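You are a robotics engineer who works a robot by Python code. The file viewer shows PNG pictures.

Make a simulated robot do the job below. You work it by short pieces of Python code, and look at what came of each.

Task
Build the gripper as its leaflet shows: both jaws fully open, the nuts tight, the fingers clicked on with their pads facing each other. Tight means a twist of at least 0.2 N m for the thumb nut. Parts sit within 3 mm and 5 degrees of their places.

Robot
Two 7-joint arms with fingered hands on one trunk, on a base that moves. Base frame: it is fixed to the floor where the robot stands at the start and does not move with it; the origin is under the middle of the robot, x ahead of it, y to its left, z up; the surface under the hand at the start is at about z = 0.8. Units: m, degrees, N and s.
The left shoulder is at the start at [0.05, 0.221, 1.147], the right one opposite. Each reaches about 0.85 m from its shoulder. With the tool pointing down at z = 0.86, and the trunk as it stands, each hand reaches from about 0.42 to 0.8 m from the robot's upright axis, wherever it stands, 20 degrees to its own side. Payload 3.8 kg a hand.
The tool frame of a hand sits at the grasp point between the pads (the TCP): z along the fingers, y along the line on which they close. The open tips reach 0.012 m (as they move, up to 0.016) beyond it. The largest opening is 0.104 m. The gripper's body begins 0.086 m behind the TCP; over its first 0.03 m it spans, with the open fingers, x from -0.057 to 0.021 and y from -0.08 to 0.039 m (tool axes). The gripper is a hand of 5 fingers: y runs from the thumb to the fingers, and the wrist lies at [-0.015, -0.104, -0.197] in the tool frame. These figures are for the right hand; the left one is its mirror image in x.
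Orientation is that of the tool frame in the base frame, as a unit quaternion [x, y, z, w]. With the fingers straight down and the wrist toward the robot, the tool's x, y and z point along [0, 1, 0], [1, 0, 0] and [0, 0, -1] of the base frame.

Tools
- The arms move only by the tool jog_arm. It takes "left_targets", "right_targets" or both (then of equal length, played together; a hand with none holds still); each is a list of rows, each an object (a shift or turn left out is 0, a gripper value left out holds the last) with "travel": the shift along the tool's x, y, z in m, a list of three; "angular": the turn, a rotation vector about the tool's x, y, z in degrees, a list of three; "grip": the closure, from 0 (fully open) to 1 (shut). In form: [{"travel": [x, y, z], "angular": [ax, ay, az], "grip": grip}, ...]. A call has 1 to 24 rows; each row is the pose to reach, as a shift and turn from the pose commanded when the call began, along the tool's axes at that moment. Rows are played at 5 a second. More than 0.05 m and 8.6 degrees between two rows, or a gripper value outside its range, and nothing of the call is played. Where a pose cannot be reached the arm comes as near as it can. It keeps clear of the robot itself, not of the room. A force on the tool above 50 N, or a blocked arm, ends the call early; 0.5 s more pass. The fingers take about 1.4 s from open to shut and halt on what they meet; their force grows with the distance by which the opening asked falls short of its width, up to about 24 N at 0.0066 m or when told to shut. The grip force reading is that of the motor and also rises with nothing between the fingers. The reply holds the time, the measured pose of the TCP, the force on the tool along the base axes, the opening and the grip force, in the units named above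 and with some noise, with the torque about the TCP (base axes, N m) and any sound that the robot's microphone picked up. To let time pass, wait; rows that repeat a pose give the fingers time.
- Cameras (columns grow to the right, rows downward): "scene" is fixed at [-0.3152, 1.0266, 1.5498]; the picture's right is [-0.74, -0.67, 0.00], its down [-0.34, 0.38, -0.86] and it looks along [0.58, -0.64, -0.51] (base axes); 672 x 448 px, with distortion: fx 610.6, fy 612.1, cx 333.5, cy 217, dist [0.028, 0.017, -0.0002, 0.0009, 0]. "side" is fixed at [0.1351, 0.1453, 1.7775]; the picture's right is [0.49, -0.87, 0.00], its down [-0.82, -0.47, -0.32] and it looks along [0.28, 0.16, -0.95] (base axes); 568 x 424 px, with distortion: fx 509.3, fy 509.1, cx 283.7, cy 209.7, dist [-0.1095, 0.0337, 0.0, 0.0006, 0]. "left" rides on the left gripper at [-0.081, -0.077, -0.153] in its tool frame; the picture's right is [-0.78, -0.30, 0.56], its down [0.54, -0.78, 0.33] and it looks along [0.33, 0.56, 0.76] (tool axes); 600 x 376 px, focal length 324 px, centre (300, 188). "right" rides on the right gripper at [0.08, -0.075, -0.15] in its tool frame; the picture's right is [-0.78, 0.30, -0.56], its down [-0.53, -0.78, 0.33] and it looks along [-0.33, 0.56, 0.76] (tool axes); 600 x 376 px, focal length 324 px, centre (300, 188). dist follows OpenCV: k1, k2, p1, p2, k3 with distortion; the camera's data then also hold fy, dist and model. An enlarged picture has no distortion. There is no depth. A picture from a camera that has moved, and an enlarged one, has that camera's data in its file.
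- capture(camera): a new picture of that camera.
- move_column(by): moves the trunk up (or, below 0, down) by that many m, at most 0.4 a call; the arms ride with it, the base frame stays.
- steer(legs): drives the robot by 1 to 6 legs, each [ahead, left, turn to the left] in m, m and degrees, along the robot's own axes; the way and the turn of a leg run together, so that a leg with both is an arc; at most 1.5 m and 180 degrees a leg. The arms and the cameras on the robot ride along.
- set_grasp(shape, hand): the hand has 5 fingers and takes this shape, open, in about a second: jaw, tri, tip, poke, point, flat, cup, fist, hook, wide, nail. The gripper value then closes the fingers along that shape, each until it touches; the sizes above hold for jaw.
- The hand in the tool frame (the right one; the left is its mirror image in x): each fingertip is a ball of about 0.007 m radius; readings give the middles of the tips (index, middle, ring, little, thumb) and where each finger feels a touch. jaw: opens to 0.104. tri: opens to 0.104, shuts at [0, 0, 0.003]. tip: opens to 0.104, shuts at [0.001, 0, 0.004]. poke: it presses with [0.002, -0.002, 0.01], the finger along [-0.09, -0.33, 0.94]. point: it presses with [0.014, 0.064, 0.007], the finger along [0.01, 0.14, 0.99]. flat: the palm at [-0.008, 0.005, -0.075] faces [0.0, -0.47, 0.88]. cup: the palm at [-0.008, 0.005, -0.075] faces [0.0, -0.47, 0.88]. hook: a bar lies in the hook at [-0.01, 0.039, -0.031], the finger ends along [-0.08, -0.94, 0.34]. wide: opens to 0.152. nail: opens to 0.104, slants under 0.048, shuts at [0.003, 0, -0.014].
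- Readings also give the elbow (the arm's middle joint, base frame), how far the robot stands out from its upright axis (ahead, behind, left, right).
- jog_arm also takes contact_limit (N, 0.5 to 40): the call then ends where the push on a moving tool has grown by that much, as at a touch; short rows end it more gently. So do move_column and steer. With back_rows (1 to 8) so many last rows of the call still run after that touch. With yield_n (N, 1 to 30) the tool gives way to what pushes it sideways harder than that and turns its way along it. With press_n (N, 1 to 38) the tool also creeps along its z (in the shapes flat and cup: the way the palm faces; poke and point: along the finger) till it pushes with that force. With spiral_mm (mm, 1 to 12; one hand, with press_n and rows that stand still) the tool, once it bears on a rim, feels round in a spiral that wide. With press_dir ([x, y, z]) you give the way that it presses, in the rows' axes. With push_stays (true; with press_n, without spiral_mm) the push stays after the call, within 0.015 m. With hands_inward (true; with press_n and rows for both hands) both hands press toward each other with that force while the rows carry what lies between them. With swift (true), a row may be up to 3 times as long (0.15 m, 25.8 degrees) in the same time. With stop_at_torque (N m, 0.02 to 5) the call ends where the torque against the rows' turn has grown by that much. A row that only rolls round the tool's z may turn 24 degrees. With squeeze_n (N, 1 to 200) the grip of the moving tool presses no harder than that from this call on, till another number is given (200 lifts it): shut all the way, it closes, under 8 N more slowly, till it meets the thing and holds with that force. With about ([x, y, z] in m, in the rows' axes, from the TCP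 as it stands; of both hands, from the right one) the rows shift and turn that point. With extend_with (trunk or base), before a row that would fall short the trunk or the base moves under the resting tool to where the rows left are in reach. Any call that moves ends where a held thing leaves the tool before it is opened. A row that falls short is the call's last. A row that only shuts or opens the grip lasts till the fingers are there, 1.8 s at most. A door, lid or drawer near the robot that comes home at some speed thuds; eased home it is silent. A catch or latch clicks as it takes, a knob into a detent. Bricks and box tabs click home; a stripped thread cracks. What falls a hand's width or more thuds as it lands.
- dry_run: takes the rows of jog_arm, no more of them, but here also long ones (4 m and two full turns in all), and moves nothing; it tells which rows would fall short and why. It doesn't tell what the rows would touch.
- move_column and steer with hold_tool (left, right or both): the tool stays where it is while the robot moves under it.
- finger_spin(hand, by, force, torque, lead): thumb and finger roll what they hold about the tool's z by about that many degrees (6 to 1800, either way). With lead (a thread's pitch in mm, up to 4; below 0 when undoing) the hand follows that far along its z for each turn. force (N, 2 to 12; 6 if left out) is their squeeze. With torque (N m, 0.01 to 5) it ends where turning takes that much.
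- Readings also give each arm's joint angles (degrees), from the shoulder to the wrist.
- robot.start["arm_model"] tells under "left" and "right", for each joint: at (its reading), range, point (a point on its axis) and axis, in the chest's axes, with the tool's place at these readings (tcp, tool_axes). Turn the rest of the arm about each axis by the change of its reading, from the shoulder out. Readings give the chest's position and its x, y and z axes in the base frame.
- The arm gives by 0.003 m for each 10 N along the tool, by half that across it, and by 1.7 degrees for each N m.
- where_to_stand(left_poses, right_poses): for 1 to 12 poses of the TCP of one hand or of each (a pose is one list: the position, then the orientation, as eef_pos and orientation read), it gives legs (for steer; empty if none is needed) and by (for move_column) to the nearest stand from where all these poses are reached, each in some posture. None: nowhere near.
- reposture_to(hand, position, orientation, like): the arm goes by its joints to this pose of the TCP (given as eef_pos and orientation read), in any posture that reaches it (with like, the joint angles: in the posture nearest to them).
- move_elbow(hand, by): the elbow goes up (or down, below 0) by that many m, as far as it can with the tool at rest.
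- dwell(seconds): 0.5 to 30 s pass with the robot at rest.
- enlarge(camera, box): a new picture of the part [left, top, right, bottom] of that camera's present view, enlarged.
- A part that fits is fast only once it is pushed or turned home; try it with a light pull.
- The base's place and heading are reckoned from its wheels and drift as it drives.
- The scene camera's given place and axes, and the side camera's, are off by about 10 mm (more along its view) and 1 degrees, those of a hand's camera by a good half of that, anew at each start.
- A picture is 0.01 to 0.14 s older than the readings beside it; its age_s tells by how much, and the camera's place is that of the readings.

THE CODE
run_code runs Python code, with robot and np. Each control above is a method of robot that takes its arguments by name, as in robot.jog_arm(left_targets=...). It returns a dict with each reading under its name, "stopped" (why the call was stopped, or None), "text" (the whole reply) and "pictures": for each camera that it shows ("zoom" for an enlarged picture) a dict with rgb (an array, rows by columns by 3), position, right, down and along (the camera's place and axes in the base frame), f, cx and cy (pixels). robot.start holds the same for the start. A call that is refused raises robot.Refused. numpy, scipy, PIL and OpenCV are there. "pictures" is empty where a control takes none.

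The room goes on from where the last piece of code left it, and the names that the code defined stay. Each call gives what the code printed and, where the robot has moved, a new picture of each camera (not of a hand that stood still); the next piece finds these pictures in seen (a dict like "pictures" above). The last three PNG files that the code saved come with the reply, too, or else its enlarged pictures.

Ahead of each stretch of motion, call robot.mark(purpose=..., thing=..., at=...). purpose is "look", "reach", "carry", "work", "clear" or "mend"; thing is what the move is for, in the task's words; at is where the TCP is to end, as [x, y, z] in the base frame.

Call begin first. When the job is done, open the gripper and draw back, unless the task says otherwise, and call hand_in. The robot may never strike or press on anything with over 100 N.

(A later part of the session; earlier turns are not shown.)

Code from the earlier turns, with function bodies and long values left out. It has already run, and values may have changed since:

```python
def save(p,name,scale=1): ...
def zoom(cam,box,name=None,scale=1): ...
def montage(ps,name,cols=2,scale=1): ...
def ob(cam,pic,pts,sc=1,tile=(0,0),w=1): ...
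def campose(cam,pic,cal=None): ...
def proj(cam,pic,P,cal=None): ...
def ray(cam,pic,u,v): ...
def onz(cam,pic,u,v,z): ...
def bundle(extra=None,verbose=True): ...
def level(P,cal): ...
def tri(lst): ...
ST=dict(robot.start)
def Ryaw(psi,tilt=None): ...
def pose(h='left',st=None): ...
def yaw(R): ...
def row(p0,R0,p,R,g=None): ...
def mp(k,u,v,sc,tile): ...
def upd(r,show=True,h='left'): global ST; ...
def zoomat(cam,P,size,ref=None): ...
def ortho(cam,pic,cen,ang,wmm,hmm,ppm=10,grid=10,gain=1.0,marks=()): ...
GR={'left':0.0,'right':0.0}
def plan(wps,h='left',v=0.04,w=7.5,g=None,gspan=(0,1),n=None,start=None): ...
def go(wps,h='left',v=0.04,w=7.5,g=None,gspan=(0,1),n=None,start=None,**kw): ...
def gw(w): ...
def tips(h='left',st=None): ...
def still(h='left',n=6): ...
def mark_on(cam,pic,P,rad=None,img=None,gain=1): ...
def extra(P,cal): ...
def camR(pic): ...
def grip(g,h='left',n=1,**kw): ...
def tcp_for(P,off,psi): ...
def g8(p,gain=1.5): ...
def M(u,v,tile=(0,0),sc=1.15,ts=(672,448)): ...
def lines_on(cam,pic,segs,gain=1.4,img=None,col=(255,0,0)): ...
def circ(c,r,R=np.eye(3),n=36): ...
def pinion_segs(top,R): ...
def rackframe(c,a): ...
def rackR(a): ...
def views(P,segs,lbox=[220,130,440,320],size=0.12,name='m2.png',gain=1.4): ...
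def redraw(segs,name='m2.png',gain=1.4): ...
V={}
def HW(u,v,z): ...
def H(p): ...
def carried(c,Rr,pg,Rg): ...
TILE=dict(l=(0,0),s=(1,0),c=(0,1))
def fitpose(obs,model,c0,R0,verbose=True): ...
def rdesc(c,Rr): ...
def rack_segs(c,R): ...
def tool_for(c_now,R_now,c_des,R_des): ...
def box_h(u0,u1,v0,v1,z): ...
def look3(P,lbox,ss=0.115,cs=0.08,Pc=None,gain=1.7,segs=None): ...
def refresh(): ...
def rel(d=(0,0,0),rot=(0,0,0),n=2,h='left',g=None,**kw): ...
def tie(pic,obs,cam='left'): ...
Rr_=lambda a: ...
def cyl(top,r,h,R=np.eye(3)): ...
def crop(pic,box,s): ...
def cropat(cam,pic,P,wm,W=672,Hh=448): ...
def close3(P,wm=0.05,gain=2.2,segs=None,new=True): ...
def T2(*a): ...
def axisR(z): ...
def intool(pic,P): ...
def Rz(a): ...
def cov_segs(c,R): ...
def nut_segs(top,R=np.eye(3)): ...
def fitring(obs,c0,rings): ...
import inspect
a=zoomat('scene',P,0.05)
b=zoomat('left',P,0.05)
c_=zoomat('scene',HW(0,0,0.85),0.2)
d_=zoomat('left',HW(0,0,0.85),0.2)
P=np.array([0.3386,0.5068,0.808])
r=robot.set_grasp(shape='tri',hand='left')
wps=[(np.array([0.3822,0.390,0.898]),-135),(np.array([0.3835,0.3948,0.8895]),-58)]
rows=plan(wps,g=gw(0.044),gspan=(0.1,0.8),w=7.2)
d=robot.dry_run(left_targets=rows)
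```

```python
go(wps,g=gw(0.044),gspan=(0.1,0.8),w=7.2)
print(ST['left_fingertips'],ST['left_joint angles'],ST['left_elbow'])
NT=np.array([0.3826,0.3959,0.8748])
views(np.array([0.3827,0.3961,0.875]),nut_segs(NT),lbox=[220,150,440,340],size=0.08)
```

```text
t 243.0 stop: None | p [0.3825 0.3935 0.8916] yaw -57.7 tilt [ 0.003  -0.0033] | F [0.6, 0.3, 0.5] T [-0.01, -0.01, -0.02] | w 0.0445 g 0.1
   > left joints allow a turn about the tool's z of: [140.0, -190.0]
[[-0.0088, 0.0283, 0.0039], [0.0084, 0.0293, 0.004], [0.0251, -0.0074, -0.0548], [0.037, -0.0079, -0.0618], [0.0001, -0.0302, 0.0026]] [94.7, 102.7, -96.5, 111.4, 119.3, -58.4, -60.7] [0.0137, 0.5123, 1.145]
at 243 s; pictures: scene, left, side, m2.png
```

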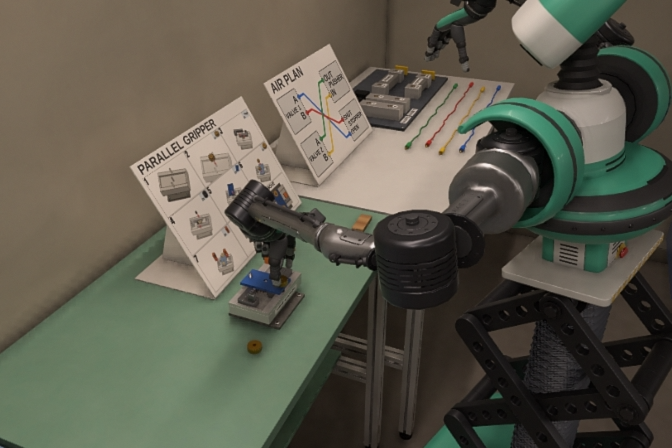

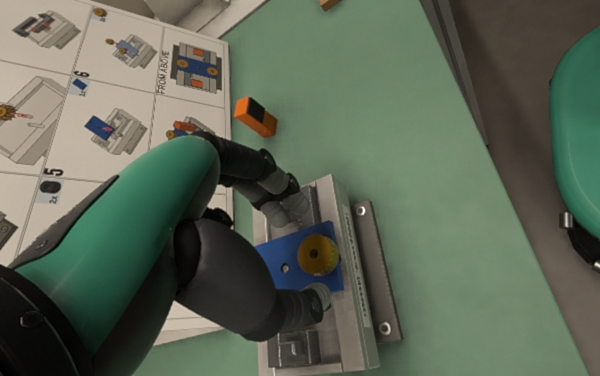

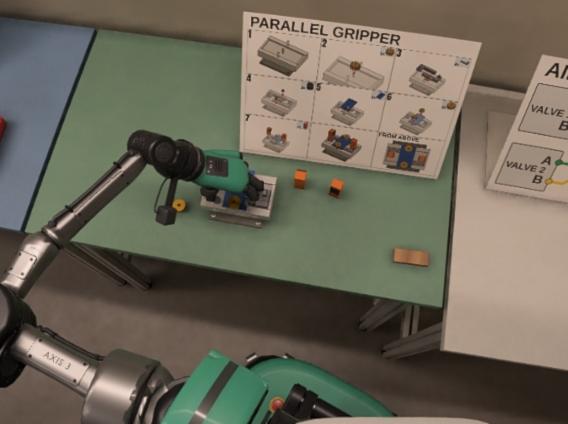

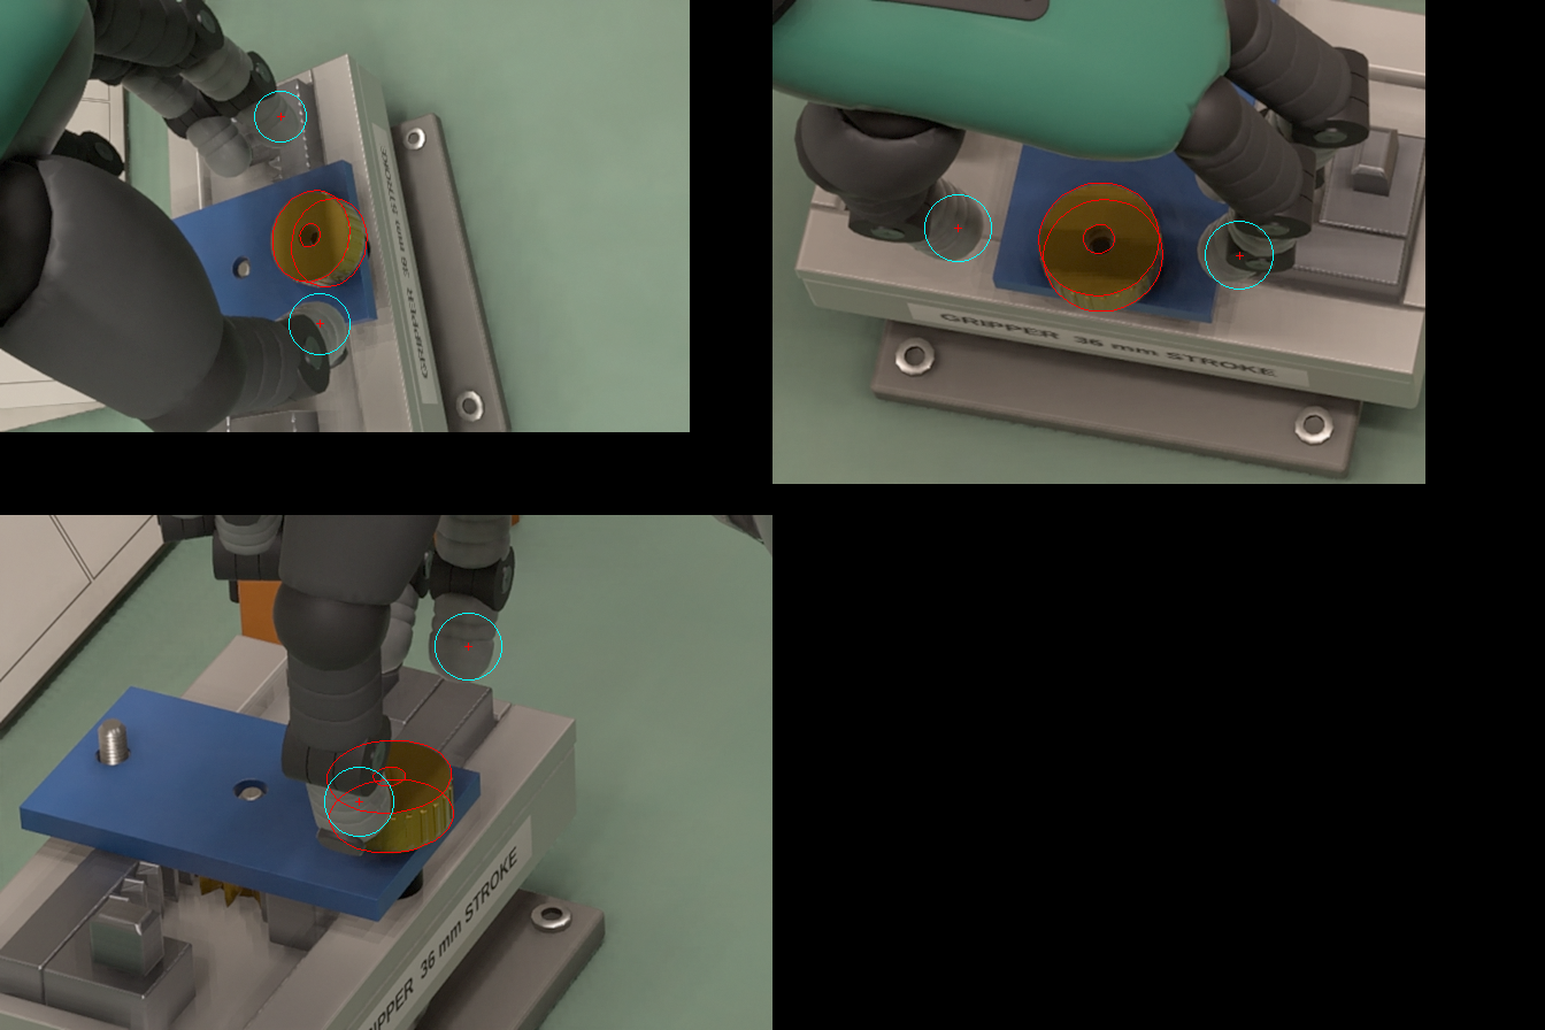

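```python
robot.mark(purpose='reach',thing='first thumb nut',at=[0.3832,0.3951,0.8725])
go([(np.array([0.3832,0.3951,0.8725]),-58)],n=4,g=gw(0.036),contact_limit=4)
print(ST['left_fingertips'],ST.get('left_touch'))
close3(np.array([0.3827,0.3961,0.872]),wm=0.07)
```

```text
t 244.2 stop: None | p [0.3837 0.3955 0.8735] yaw -58.2 tilt [-0.0044  0.0008] | F [0.0, -0.9, 1.7] T [0.0, -0.03, 0.0] | w 0.0352 g 0.0
   > left_touch: [-, [0.0131, 0.0231, 0.0122], -, -, -]
   > left joints allow a turn about the tool's z of: [140.0, -190.0]
[[-0.009, 0.0246, 0.0041], [0.0085, 0.0251, 0.004], [0.0251, -0.0074, -0.0548], [0.0357, -0.0077, -0.062], [-0.0009, -0.0259, 0.0037]] [None, [0.0131, 0.0231, 0.0122], None, None, None]
at 244 s; pictures: scene, left, side, m2.png
```

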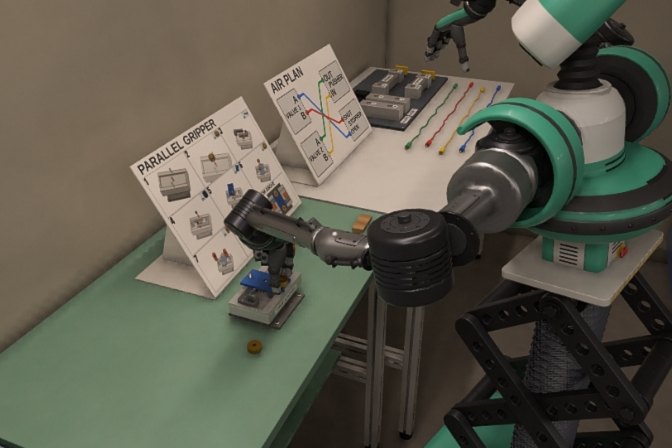

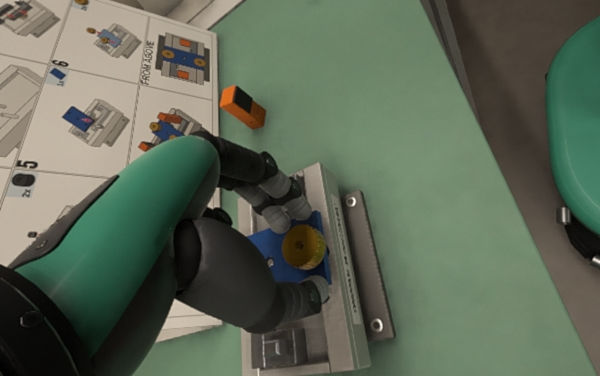

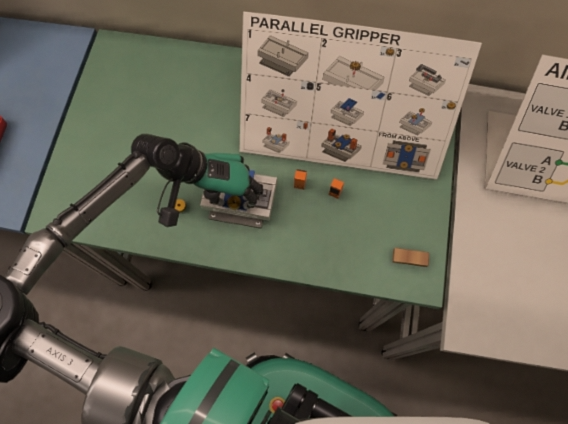

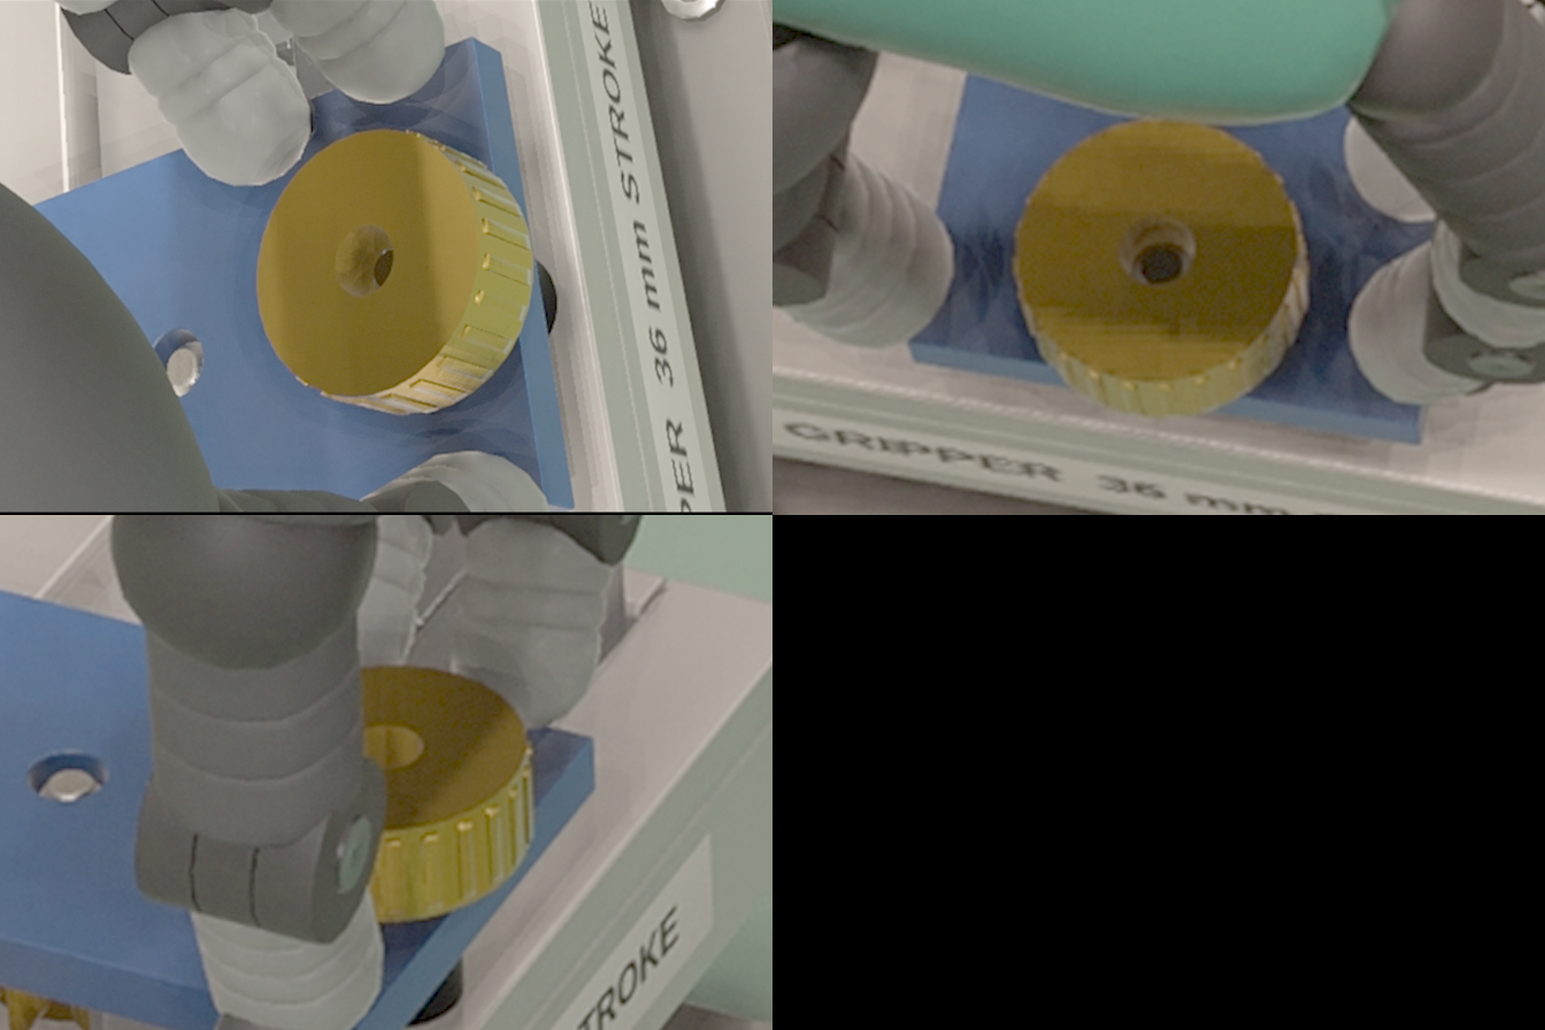

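```python
rel((0,0,0.0010),n=1)
grip(1,n=3,squeeze_n=24)
print(ST['left_fingertips'],ST.get('left_touch'),ST.get('left_mean force'))
close3(np.array([0.3827,0.3961,0.872]),wm=0.07)
```

```text
t 244.6 stop: None | p [0.3837 0.3955 0.8737] yaw -58.2 tilt [0. 0.] | F [-0.2, 0.3, 1.9] T [-0.06, -0.04, -0.01] | w 0.0348 g 0.1
   > left_touch: [-, [0.0136, 0.0242, 0.0122], -, -, -]
   > left joints allow a turn about the tool's z of: [140.0, -190.0]
t 246.1 stop: None | p [0.3831 0.3968 0.8727] yaw -58.2 tilt [-0.0014 -0.0025] | F [1.2, -1.8, 2.0] T [-0.06, -0.06, 0.02] | w 0.0173 g 11.7
   > left_touch: [[-0.0068, 0.014, 0.0066], [0.0054, 0.0116, 0.0044], -, -, [0.0, -0.0113, 0.003]]
   > left joints allow a turn about the tool's z of: [140.0, -190.0]
[[-0.009, 0.0165, 0.0046], [0.0094, 0.0152, 0.0041], [0.0246, -0.0075, -0.0595], [0.0354, -0.0072, -0.0647], [0.0005, -0.0176, 0.0026]] [[-0.0068, 0.014, 0.0066], [0.0054, 0.0116, 0.0044], None, None, [0.0, -0.0113, 0.003]] [0.69, -0.84, 1.92]
at 246 s; pictures: scene, left, side, m2.png
```

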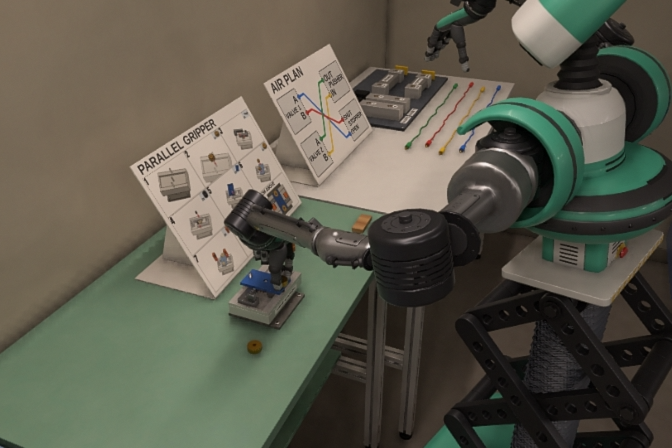

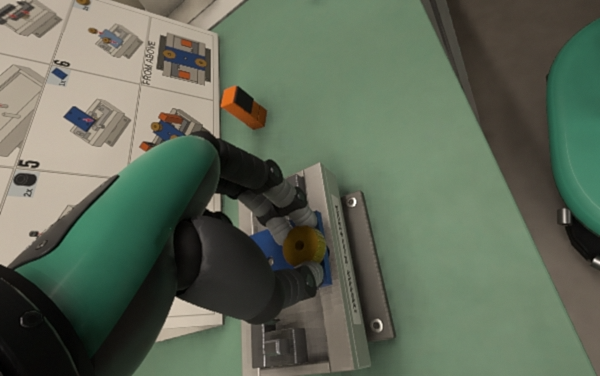

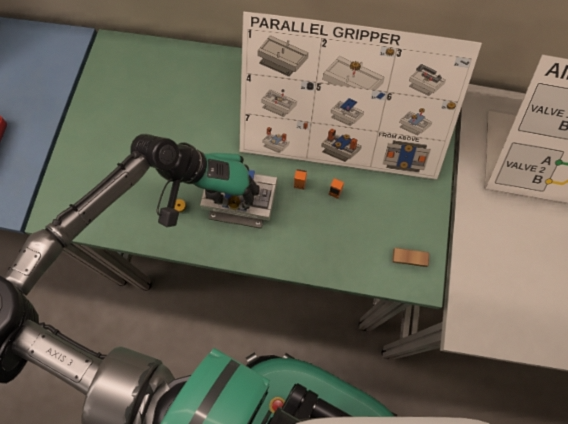

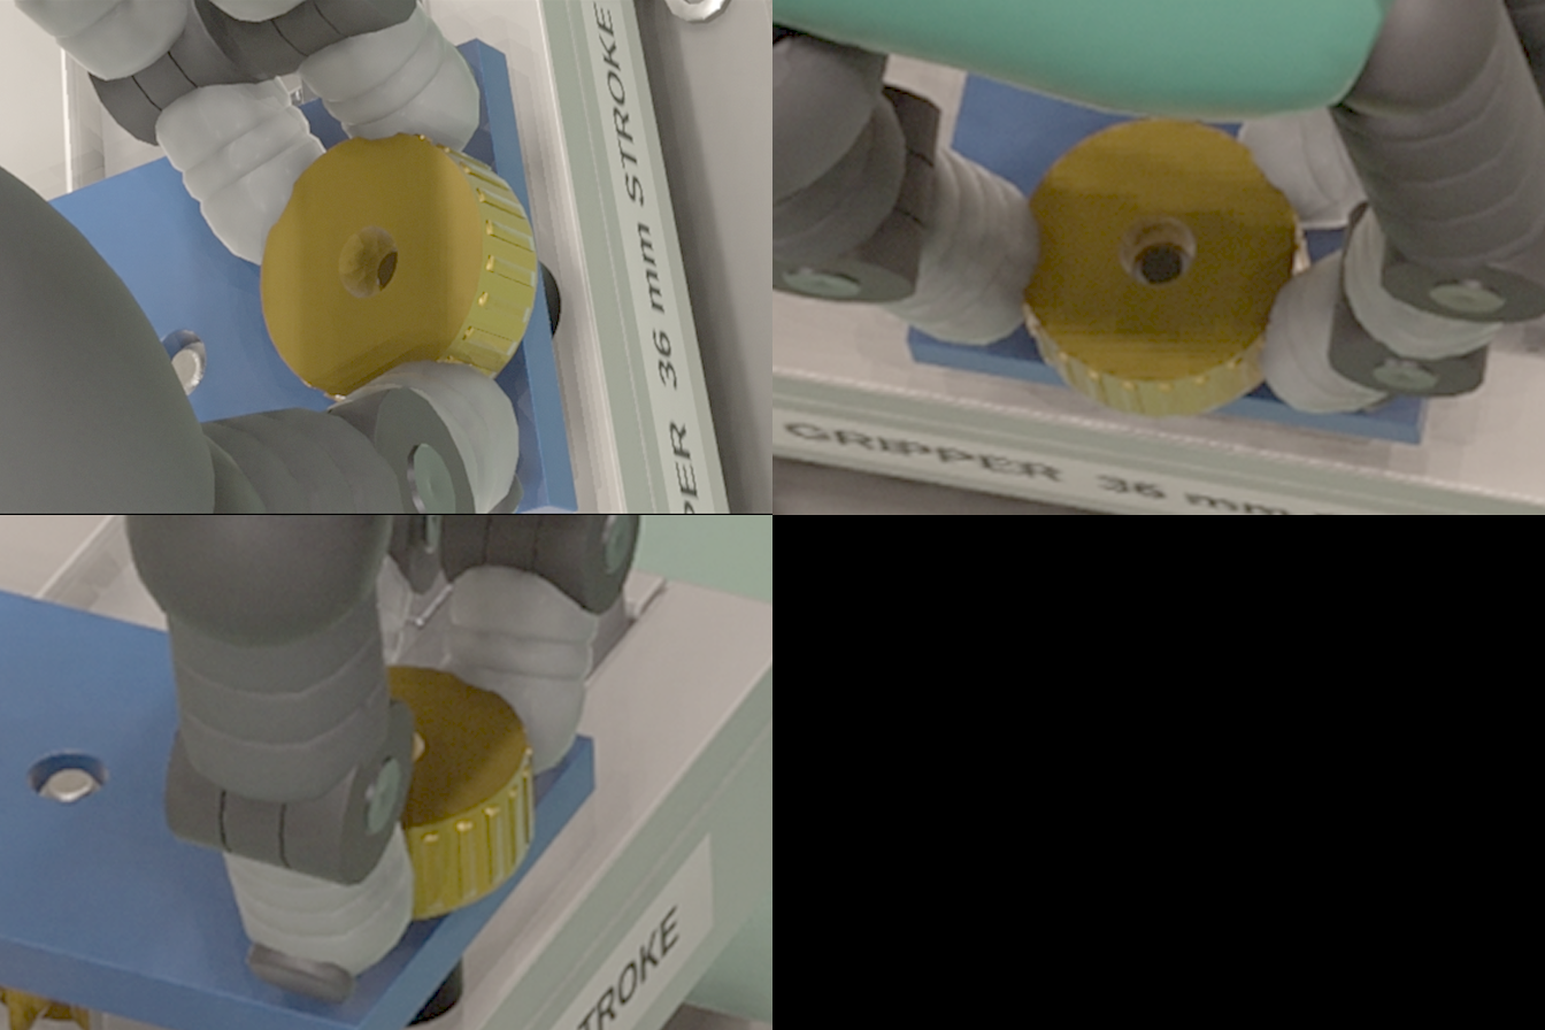

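```python
robot.mark(purpose='work',thing='first thumb nut',at=[0.3832,0.396,0.873])
def twist(tot,n,lim,about=(0,-0.001,0),hold=0):
    rows=[dict(angular=[0,0,tot*(k+1)/n]) for k in range(n)]
    rows+=[rows[-1]]*hold
    r=robot.jog_arm(left_targets=rows,stop_at_torque=lim,about=list(about))
    upd(r);print(ST['left_fingertips'],r.get('left_touch'),r.get('left_mean force'));return r
Vprev=dict(V)
r=twist(36,12,0.3)
close3(np.array([0.3827,0.3961,0.872]),wm=0.07)
```

```text
t 250.1 stop: None | p [0.3856 0.3977 0.8734] yaw -93.9 tilt [0.0041 0.0039] | F [8.1, 1.5, 1.4] T [-0.03, 0.04, 0.11] | w 0.014 g 23.8
   > left_touch: [[-0.0078, 0.0135, 0.0043], [0.0069, 0.0102, 0.0026], -, -, [-0.001, -0.0099, 0.0031]]
   > left joints allow a turn about the tool's z of: [110.0, -220.0]
[[-0.0098, 0.0173, 0.0041], [0.0102, 0.012, 0.0027], [0.0244, -0.0034, -0.0643], [0.0373, -0.0054, -0.0701], [-0.0012, -0.0147, 0.003]] [[-0.0078, 0.0135, 0.0043], [0.0069, 0.0102, 0.0026], None, None, [-0.001, -0.0099, 0.0031]] None
at 250 s; pictures: scene, left, side, m2.png
```

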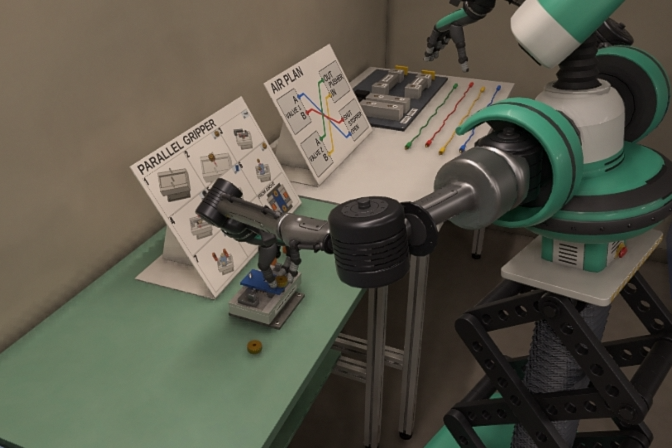

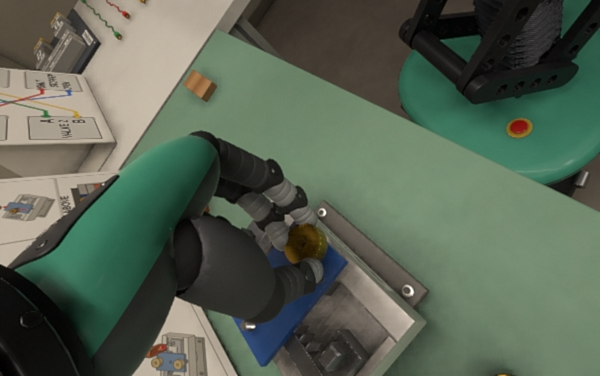

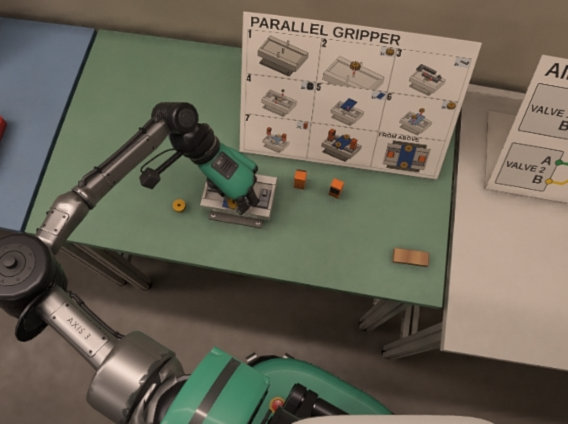

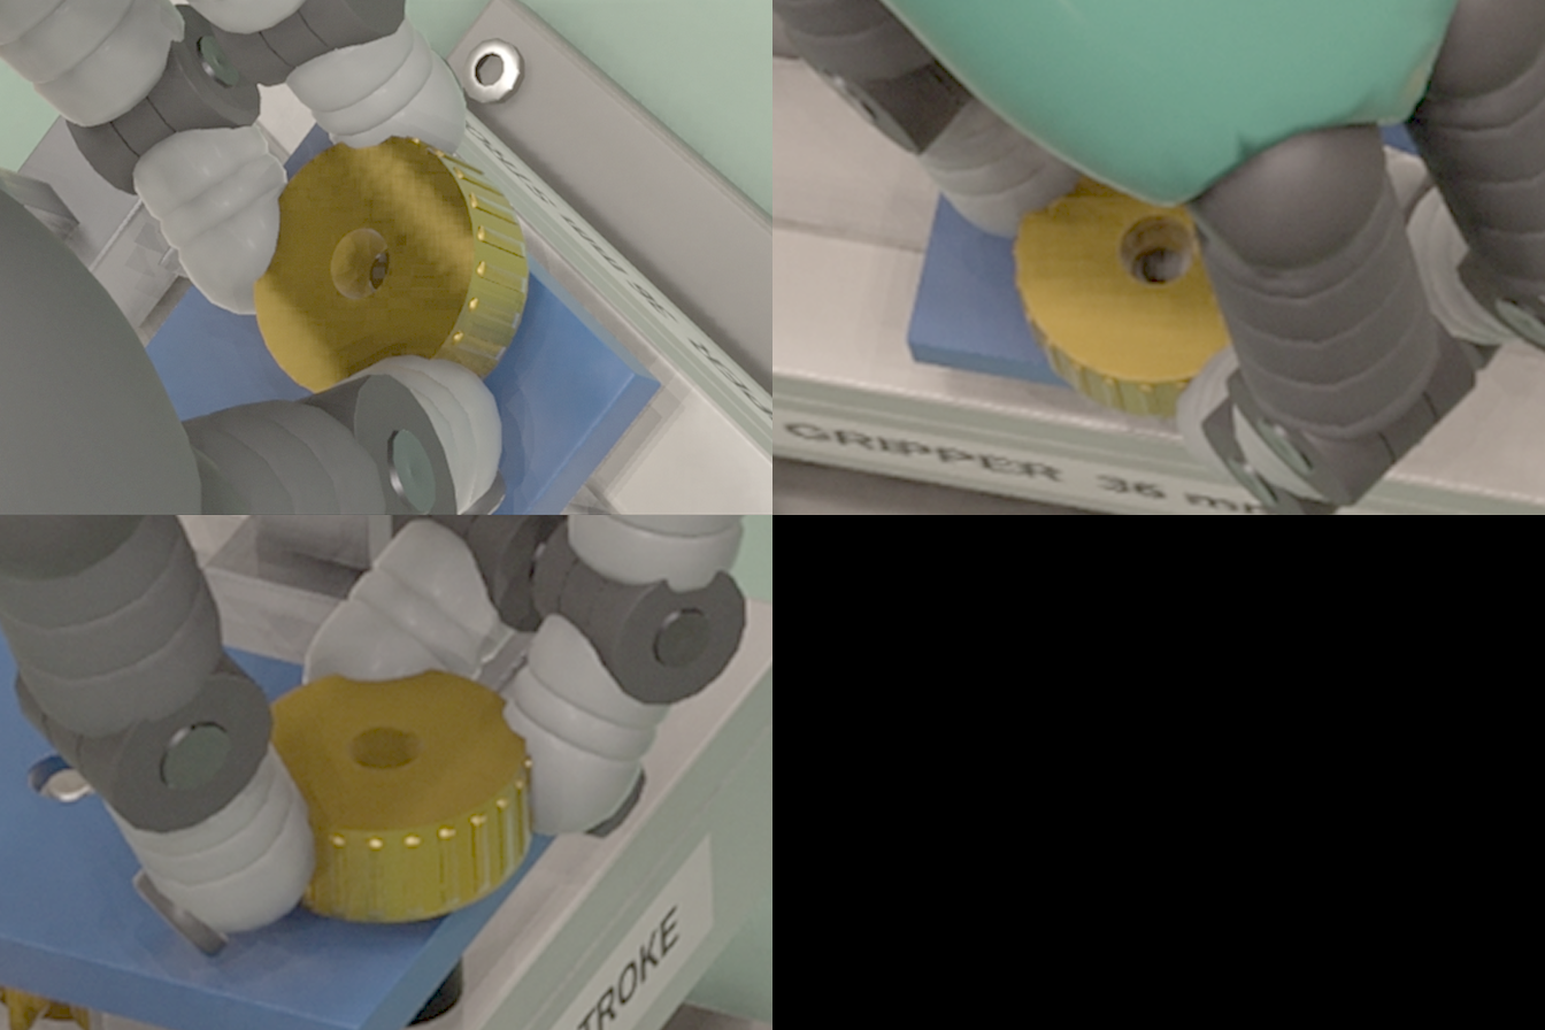

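```python
Vprev=dict(V)
r=twist(11,4,0.2,about=(-0.002,0.002,0),hold=2)
close3(np.array([0.3827,0.3961,0.872]),wm=0.07)
montage([g8(Vprev['l'],2.2),g8(V['l'],2.2),g8(Vprev['c'],2.2),g8(V['c'],2.2)],'m2.png',2,1.15)
```

```text
t 251.4 stop: None | p [0.3871 0.3955 0.8733] yaw -104.7 tilt [ 0.0037 -0.0025] | F [7.9, 1.4, -1.0] T [0.02, 0.01, 0.19] | w 0.0139 g 23.8
   > left_touch: [[-0.0076, 0.0133, 0.0045], [0.0065, 0.0097, 0.0033], -, -, [-0.0021, -0.0107, 0.0029]]
   > left joints allow a turn about the tool's z of: [100.0, -240.0]
[[-0.0098, 0.0173, 0.0041], [0.0101, 0.0111, 0.0032], [0.0244, -0.0034, -0.0643], [0.0373, -0.0054, -0.0701], [-0.003, -0.0145, 0.0024]] [[-0.0076, 0.0133, 0.0045], [0.0065, 0.0097, 0.0033], None, None, [-0.0021, -0.0107, 0.0029]] [8.17, 0.74, 0.31]
at 251 s; pictures: scene, left, side, m2.png
```

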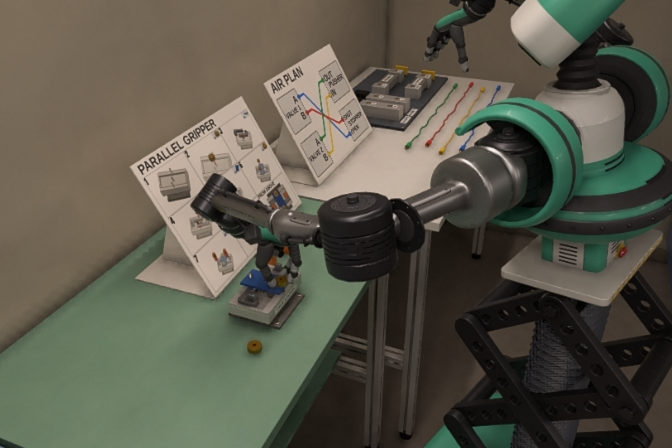

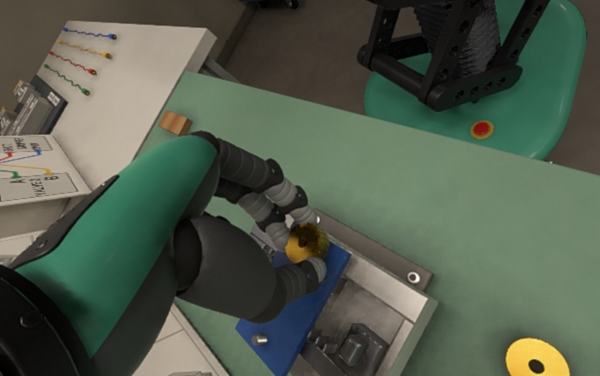

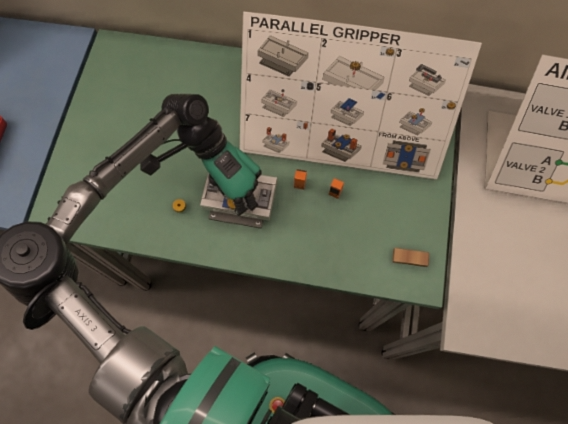

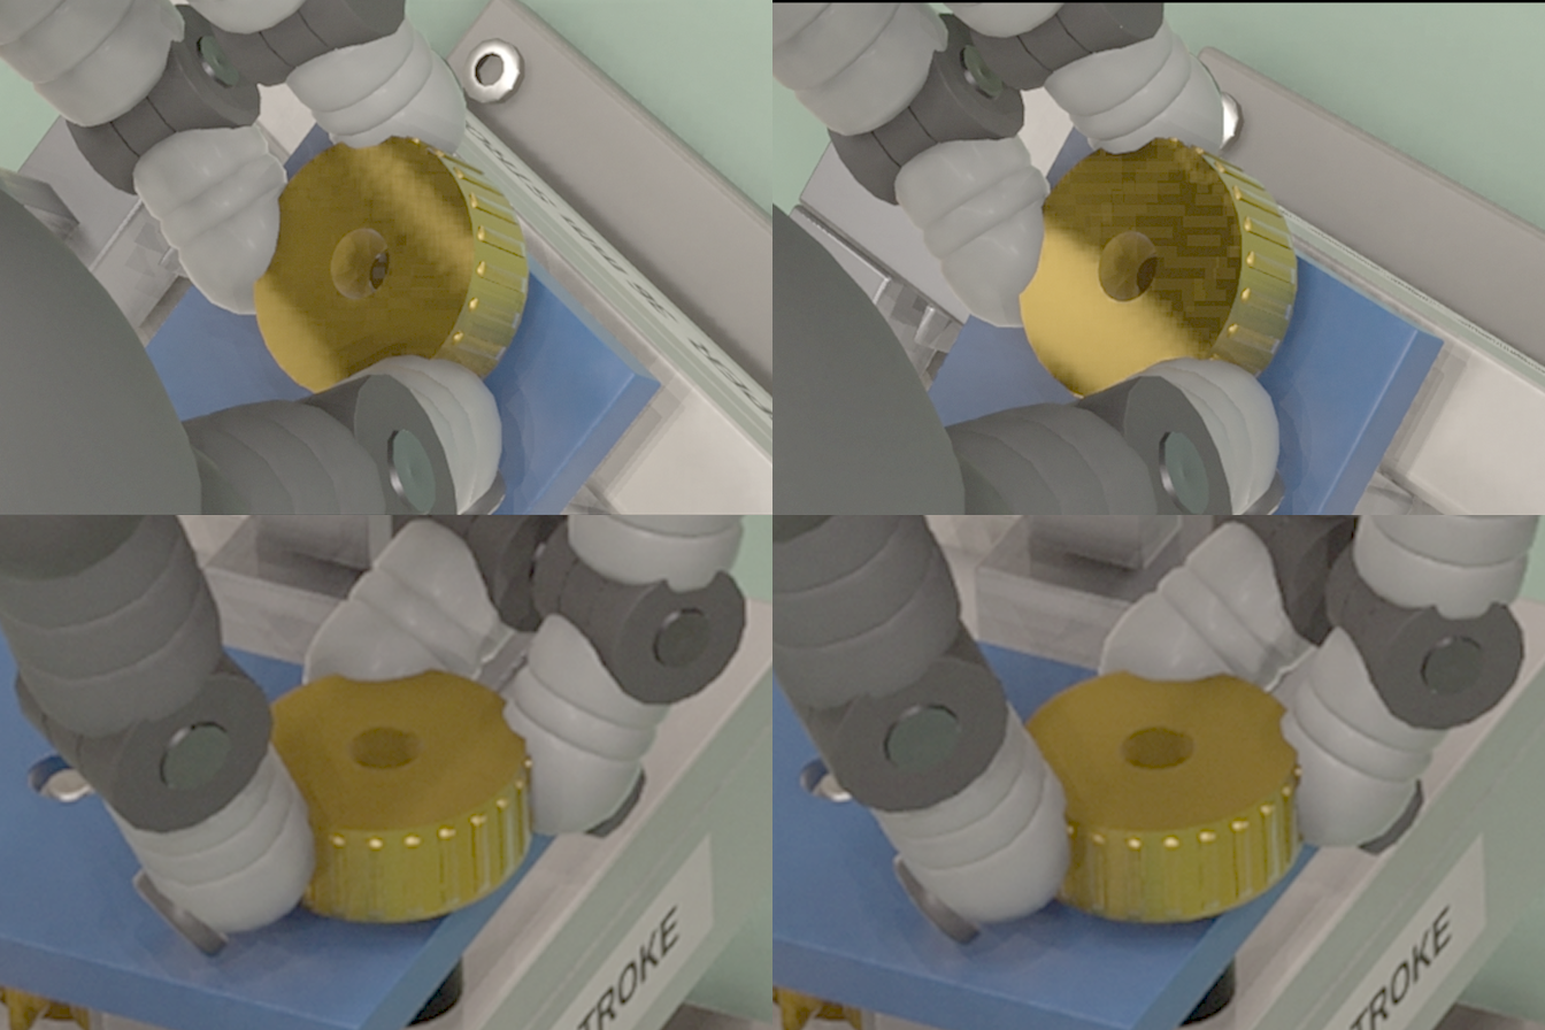

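```python
Vprev=dict(V)
r=twist(18,7,0.14,about=(-0.0025,0.002,0),hold=2)
close3(np.array([0.3827,0.3961,0.872]),wm=0.07)
montage([g8(Vprev['l'],2.2),g8(V['l'],2.2),g8(Vprev['c'],2.2),g8(V['c'],2.2)],'m2.png',2,1.15)
```

```text
t 253.4 stop: None | p [0.3875 0.3932 0.8729] yaw -122.9 tilt [-0.0031 -0.0033] | F [6.7, -2.9, 0.9] T [-0.05, 0.01, 0.19] | w 0.0136 g 23.7
   > left_touch: [[-0.0065, 0.0118, 0.0035], [0.0059, 0.0099, 0.0035], -, -, [0.0041, -0.011, 0.0019]]
   > left joints allow a turn about the tool's z of: [80.0, -250.0]
[[-0.0088, 0.0166, 0.0042], [0.0087, 0.0131, 0.0031], [0.0244, -0.0034, -0.0643], [0.0373, -0.0054, -0.0701], [0.0046, -0.0152, 0.0019]] [[-0.0065, 0.0118, 0.0035], [0.0059, 0.0099, 0.0035], None, None, [0.0041, -0.011, 0.0019]] [4.97, -2.16, 0.28]
at 253 s; pictures: scene, left, side, m2.png
```

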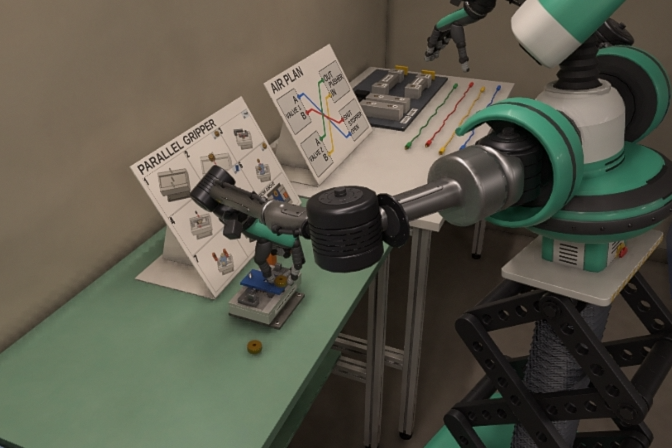

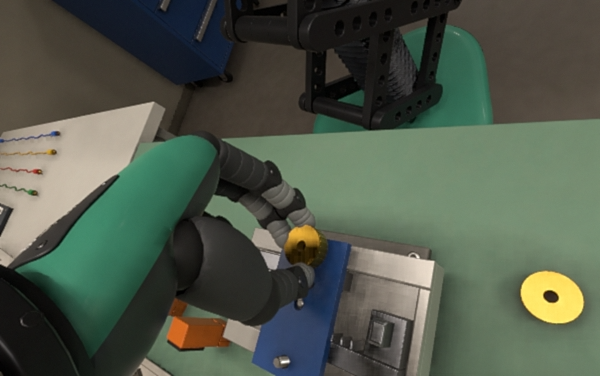

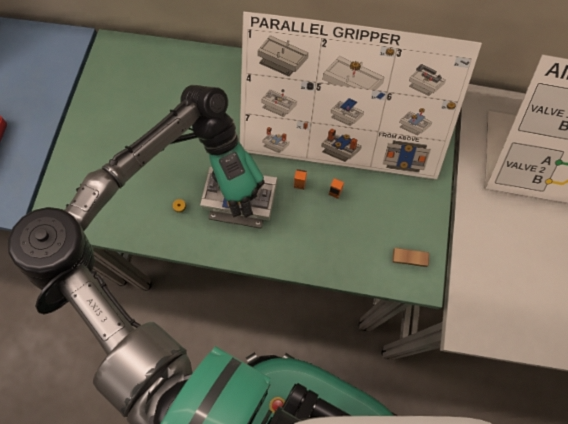

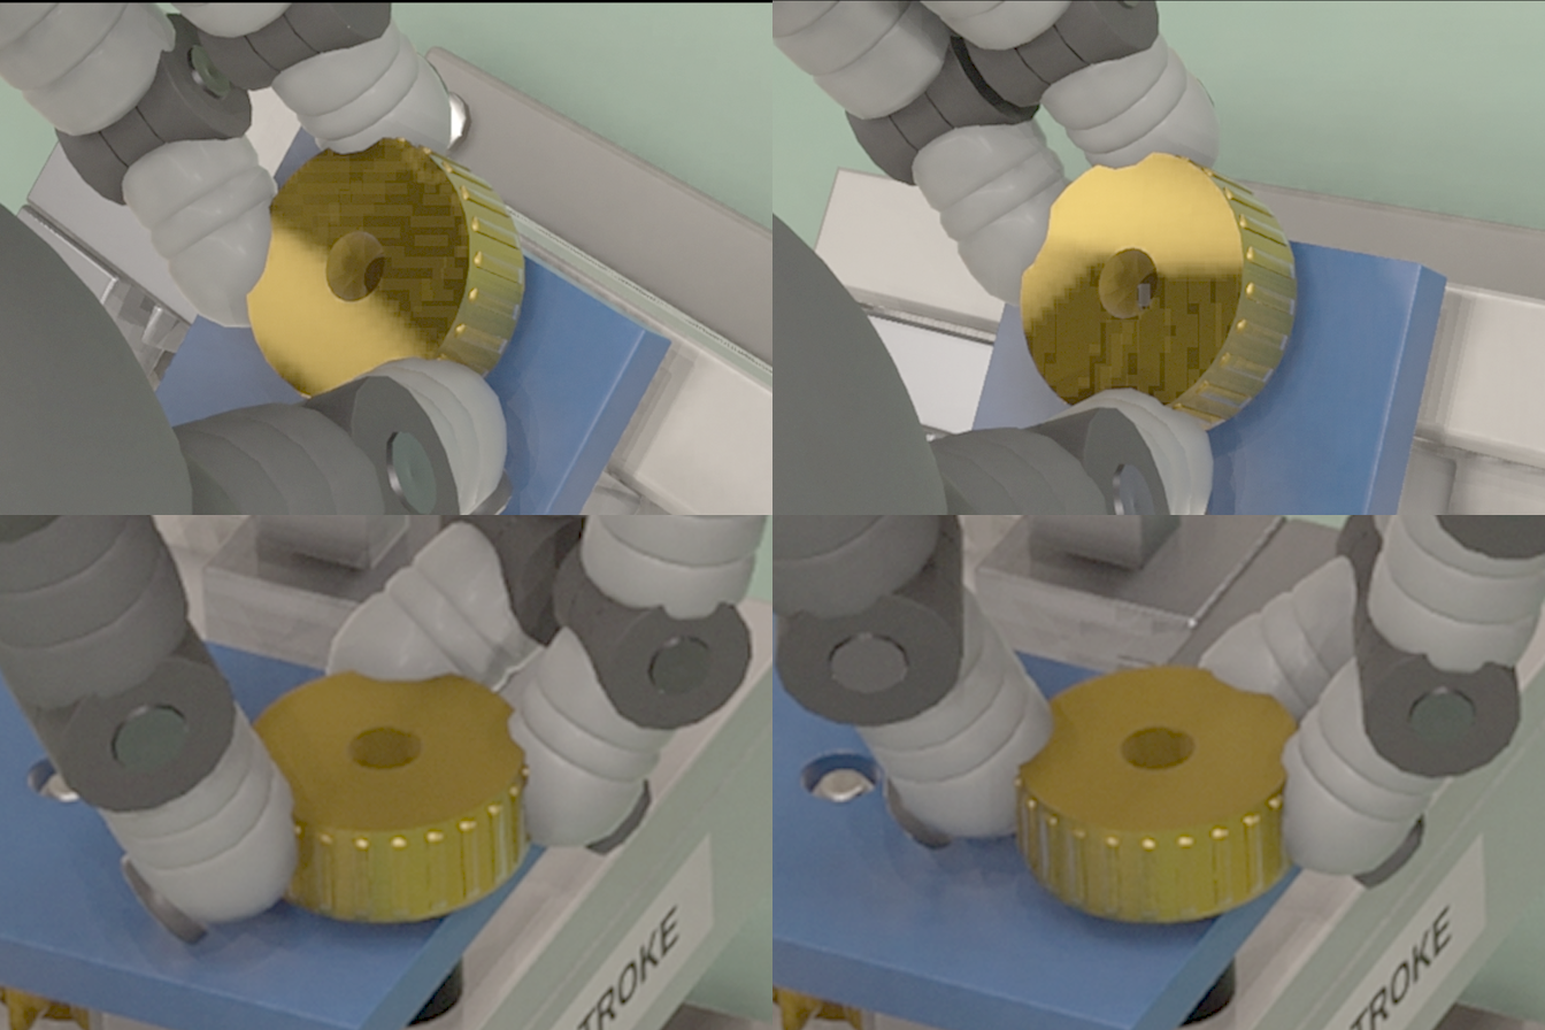

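```python
def sample(n=8):
    T=[];F=[];P=[]
    for i in range(n):
        r=robot.capture(camera='left')
        if 'left_torque' not in r: print(r.keys());return
        T.append(r['left_torque']);F.append(r['left_wrist_force']);P.append(r['left_eef_pos'])
    T=np.array(T);F=np.array(F);print('T',T.mean(0).round(3),T.std(0).round(3),'F',F.mean(0).round(1),'P',np.mean(P,0).round(4),'t',r['time_s']);return T.mean(0),F.mean(0)
sample()
```

```text
dict_keys(['stopped', 'text', 'taken', 'pictures'])
at 253 s; pictures: none, as the robot has not moved
```

```python
def sample(n=4):
    T=[];F=[];P=[]
    for i in range(n):
        r=robot.dwell(seconds=0.5)
        T.append(r['left_torque']);F.append(r['left_wrist_force']);P.append(r['left_eef_pos'])
    ST.update(r)
    T=np.array(T);F=np.array(F);print('Tz',T[:,2],'T',T.mean(0).round(3),'F',F.mean(0).round(1),'P',np.mean(P,0).round(4),'t',r['time_s']);return r
r=sample(3);print(r['text'])
```

```text
Tz [0.1  0.12 0.05] T [-0.03 -0.01  0.09] F [ 5.9 -2.3  0.8] P [0.3878 0.3929 0.8729] t 254.9
time_s: 254.9
left_eef_pos: [0.3879, 0.3928, 0.8729]
left_orientation: [0.959, -0.284, -0.001, 0.001]
left_wrist_force: [6.7, -2.7, 1.0]
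left_mean force: [5.75, -2.84, 0.45]
left_torque: [-0.04, -0.01, 0.05]
left_width: 0.0142
left_grip_force: 24.1
left_shape: tri
left_fingertips: [[-0.0088, 0.0166, 0.0042], [0.0087, 0.0115, 0.0033], [0.0244, -0.0034, -0.0643], [0.0373, -0.0054, -0.0701], [0.0029, -0.0159, 0.0025]]
left_touch: [[-0.0078, 0.0126, 0.0041], [0.0052, 0.0092, 0.0028], -, -, [0.0027, -0.0114, 0.002]]
left_joint angles: [91.4, 79.3, -94.2, 89.5, 122.8, -94.5, -114.7]
left_elbow: [0.1353, 0.5031, 1.1348]
right_eef_pos: [0.4601, -0.2503, 1.1277]
right_orientation: [0.765, 0.644, 0.0, 0.0]
right_wrist_force: [0.7, -0.1, -0.5]
right_mean force: [0.25, 0.34, -0.06]
right_torque: [0.02, 0.02, 0.0]
right_width: 0.1036
right_grip_force: 0.0
right_shape: jaw
right_fingertips: [[0.0055, 0.0577, 0.0029], [-0.0107, 0.0598, 0.004], [-0.0283, 0.0593, 0.0001], [-0.0428, 0.0563, -0.0191], [0.0002, -0.0593, 0.0019]]
right_joint angles: [105.0, 68.3, -63.6, 122.0, -103.6, 98.6, -121.8]
right_elbow: [0.1838, -0.4821, 1.1749]
trunk travel left (down, up): [-0.223, 0.233]
robot x, y, heading: [0.0019, -0.0009, 0.1]
stands out: [0.536, 0.316, 0.558, 0.556]
chest position: [0.0131, -0.0001, 1.1503]
chest axes: [[0.9896, 0.0, -0.1437], [0.0001, 1.0, 0.0004], [0.1437, -0.0004, 0.9896]]
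at 255 s; pictures: scene, side
```

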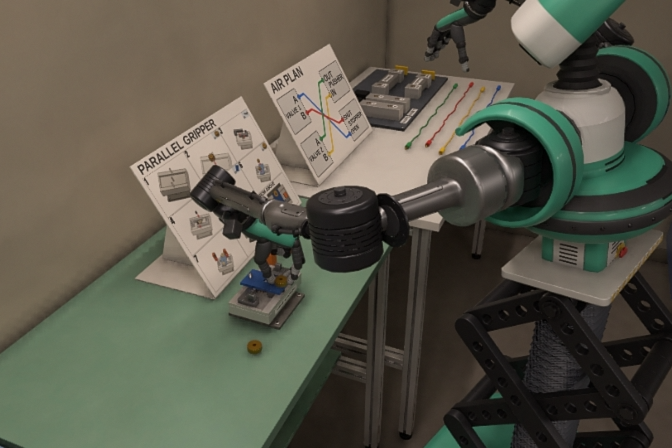

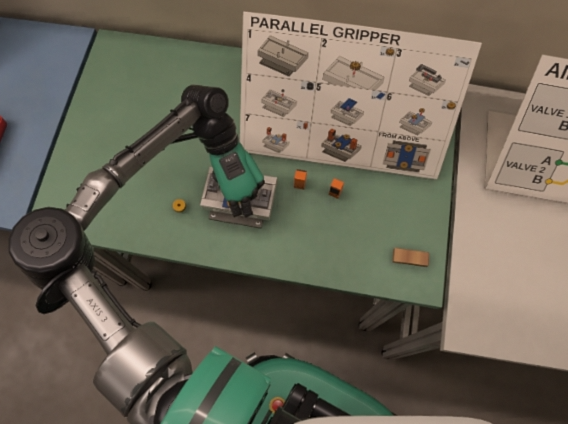

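```python
close3(np.array([0.3827,0.3961,0.872]),wm=0.07);Vprev=dict(V)
r=twist(40,8,0.23,about=(-0.002,0.0003,0))
close3(np.array([0.3827,0.3961,0.872]),wm=0.07)
montage([g8(Vprev['l'],2.2),g8(V['l'],2.2),g8(Vprev['c'],2.2),g8(V['c'],2.2)],'m2.png',2,1.15)
```

```text
t 258.0 stop: None | p [0.3865 0.388  0.8728] yaw -163.0 tilt [ 0.0048 -0.0036] | F [8.4, -9.3, -0.1] T [-0.03, -0.04, 0.22] | w 0.0131 g 23.3
   > left_touch: [[-0.0063, 0.0139, 0.0037], [0.0052, 0.0063, 0.0041], -, -, [-0.0022, -0.0116, 0.0031]]
   > left joints allow a turn about the tool's z of: [40.0, -290.0]
[[-0.0077, 0.0183, 0.0037], [0.0083, 0.0085, 0.0018], [0.0244, -0.0034, -0.0643], [0.0387, -0.0053, -0.071], [-0.001, -0.0153, 0.0031]] [[-0.0063, 0.0139, 0.0037], [0.0052, 0.0063, 0.0041], None, None, [-0.0022, -0.0116, 0.0031]] None
at 258 s; pictures: scene, left, side, m2.png
```

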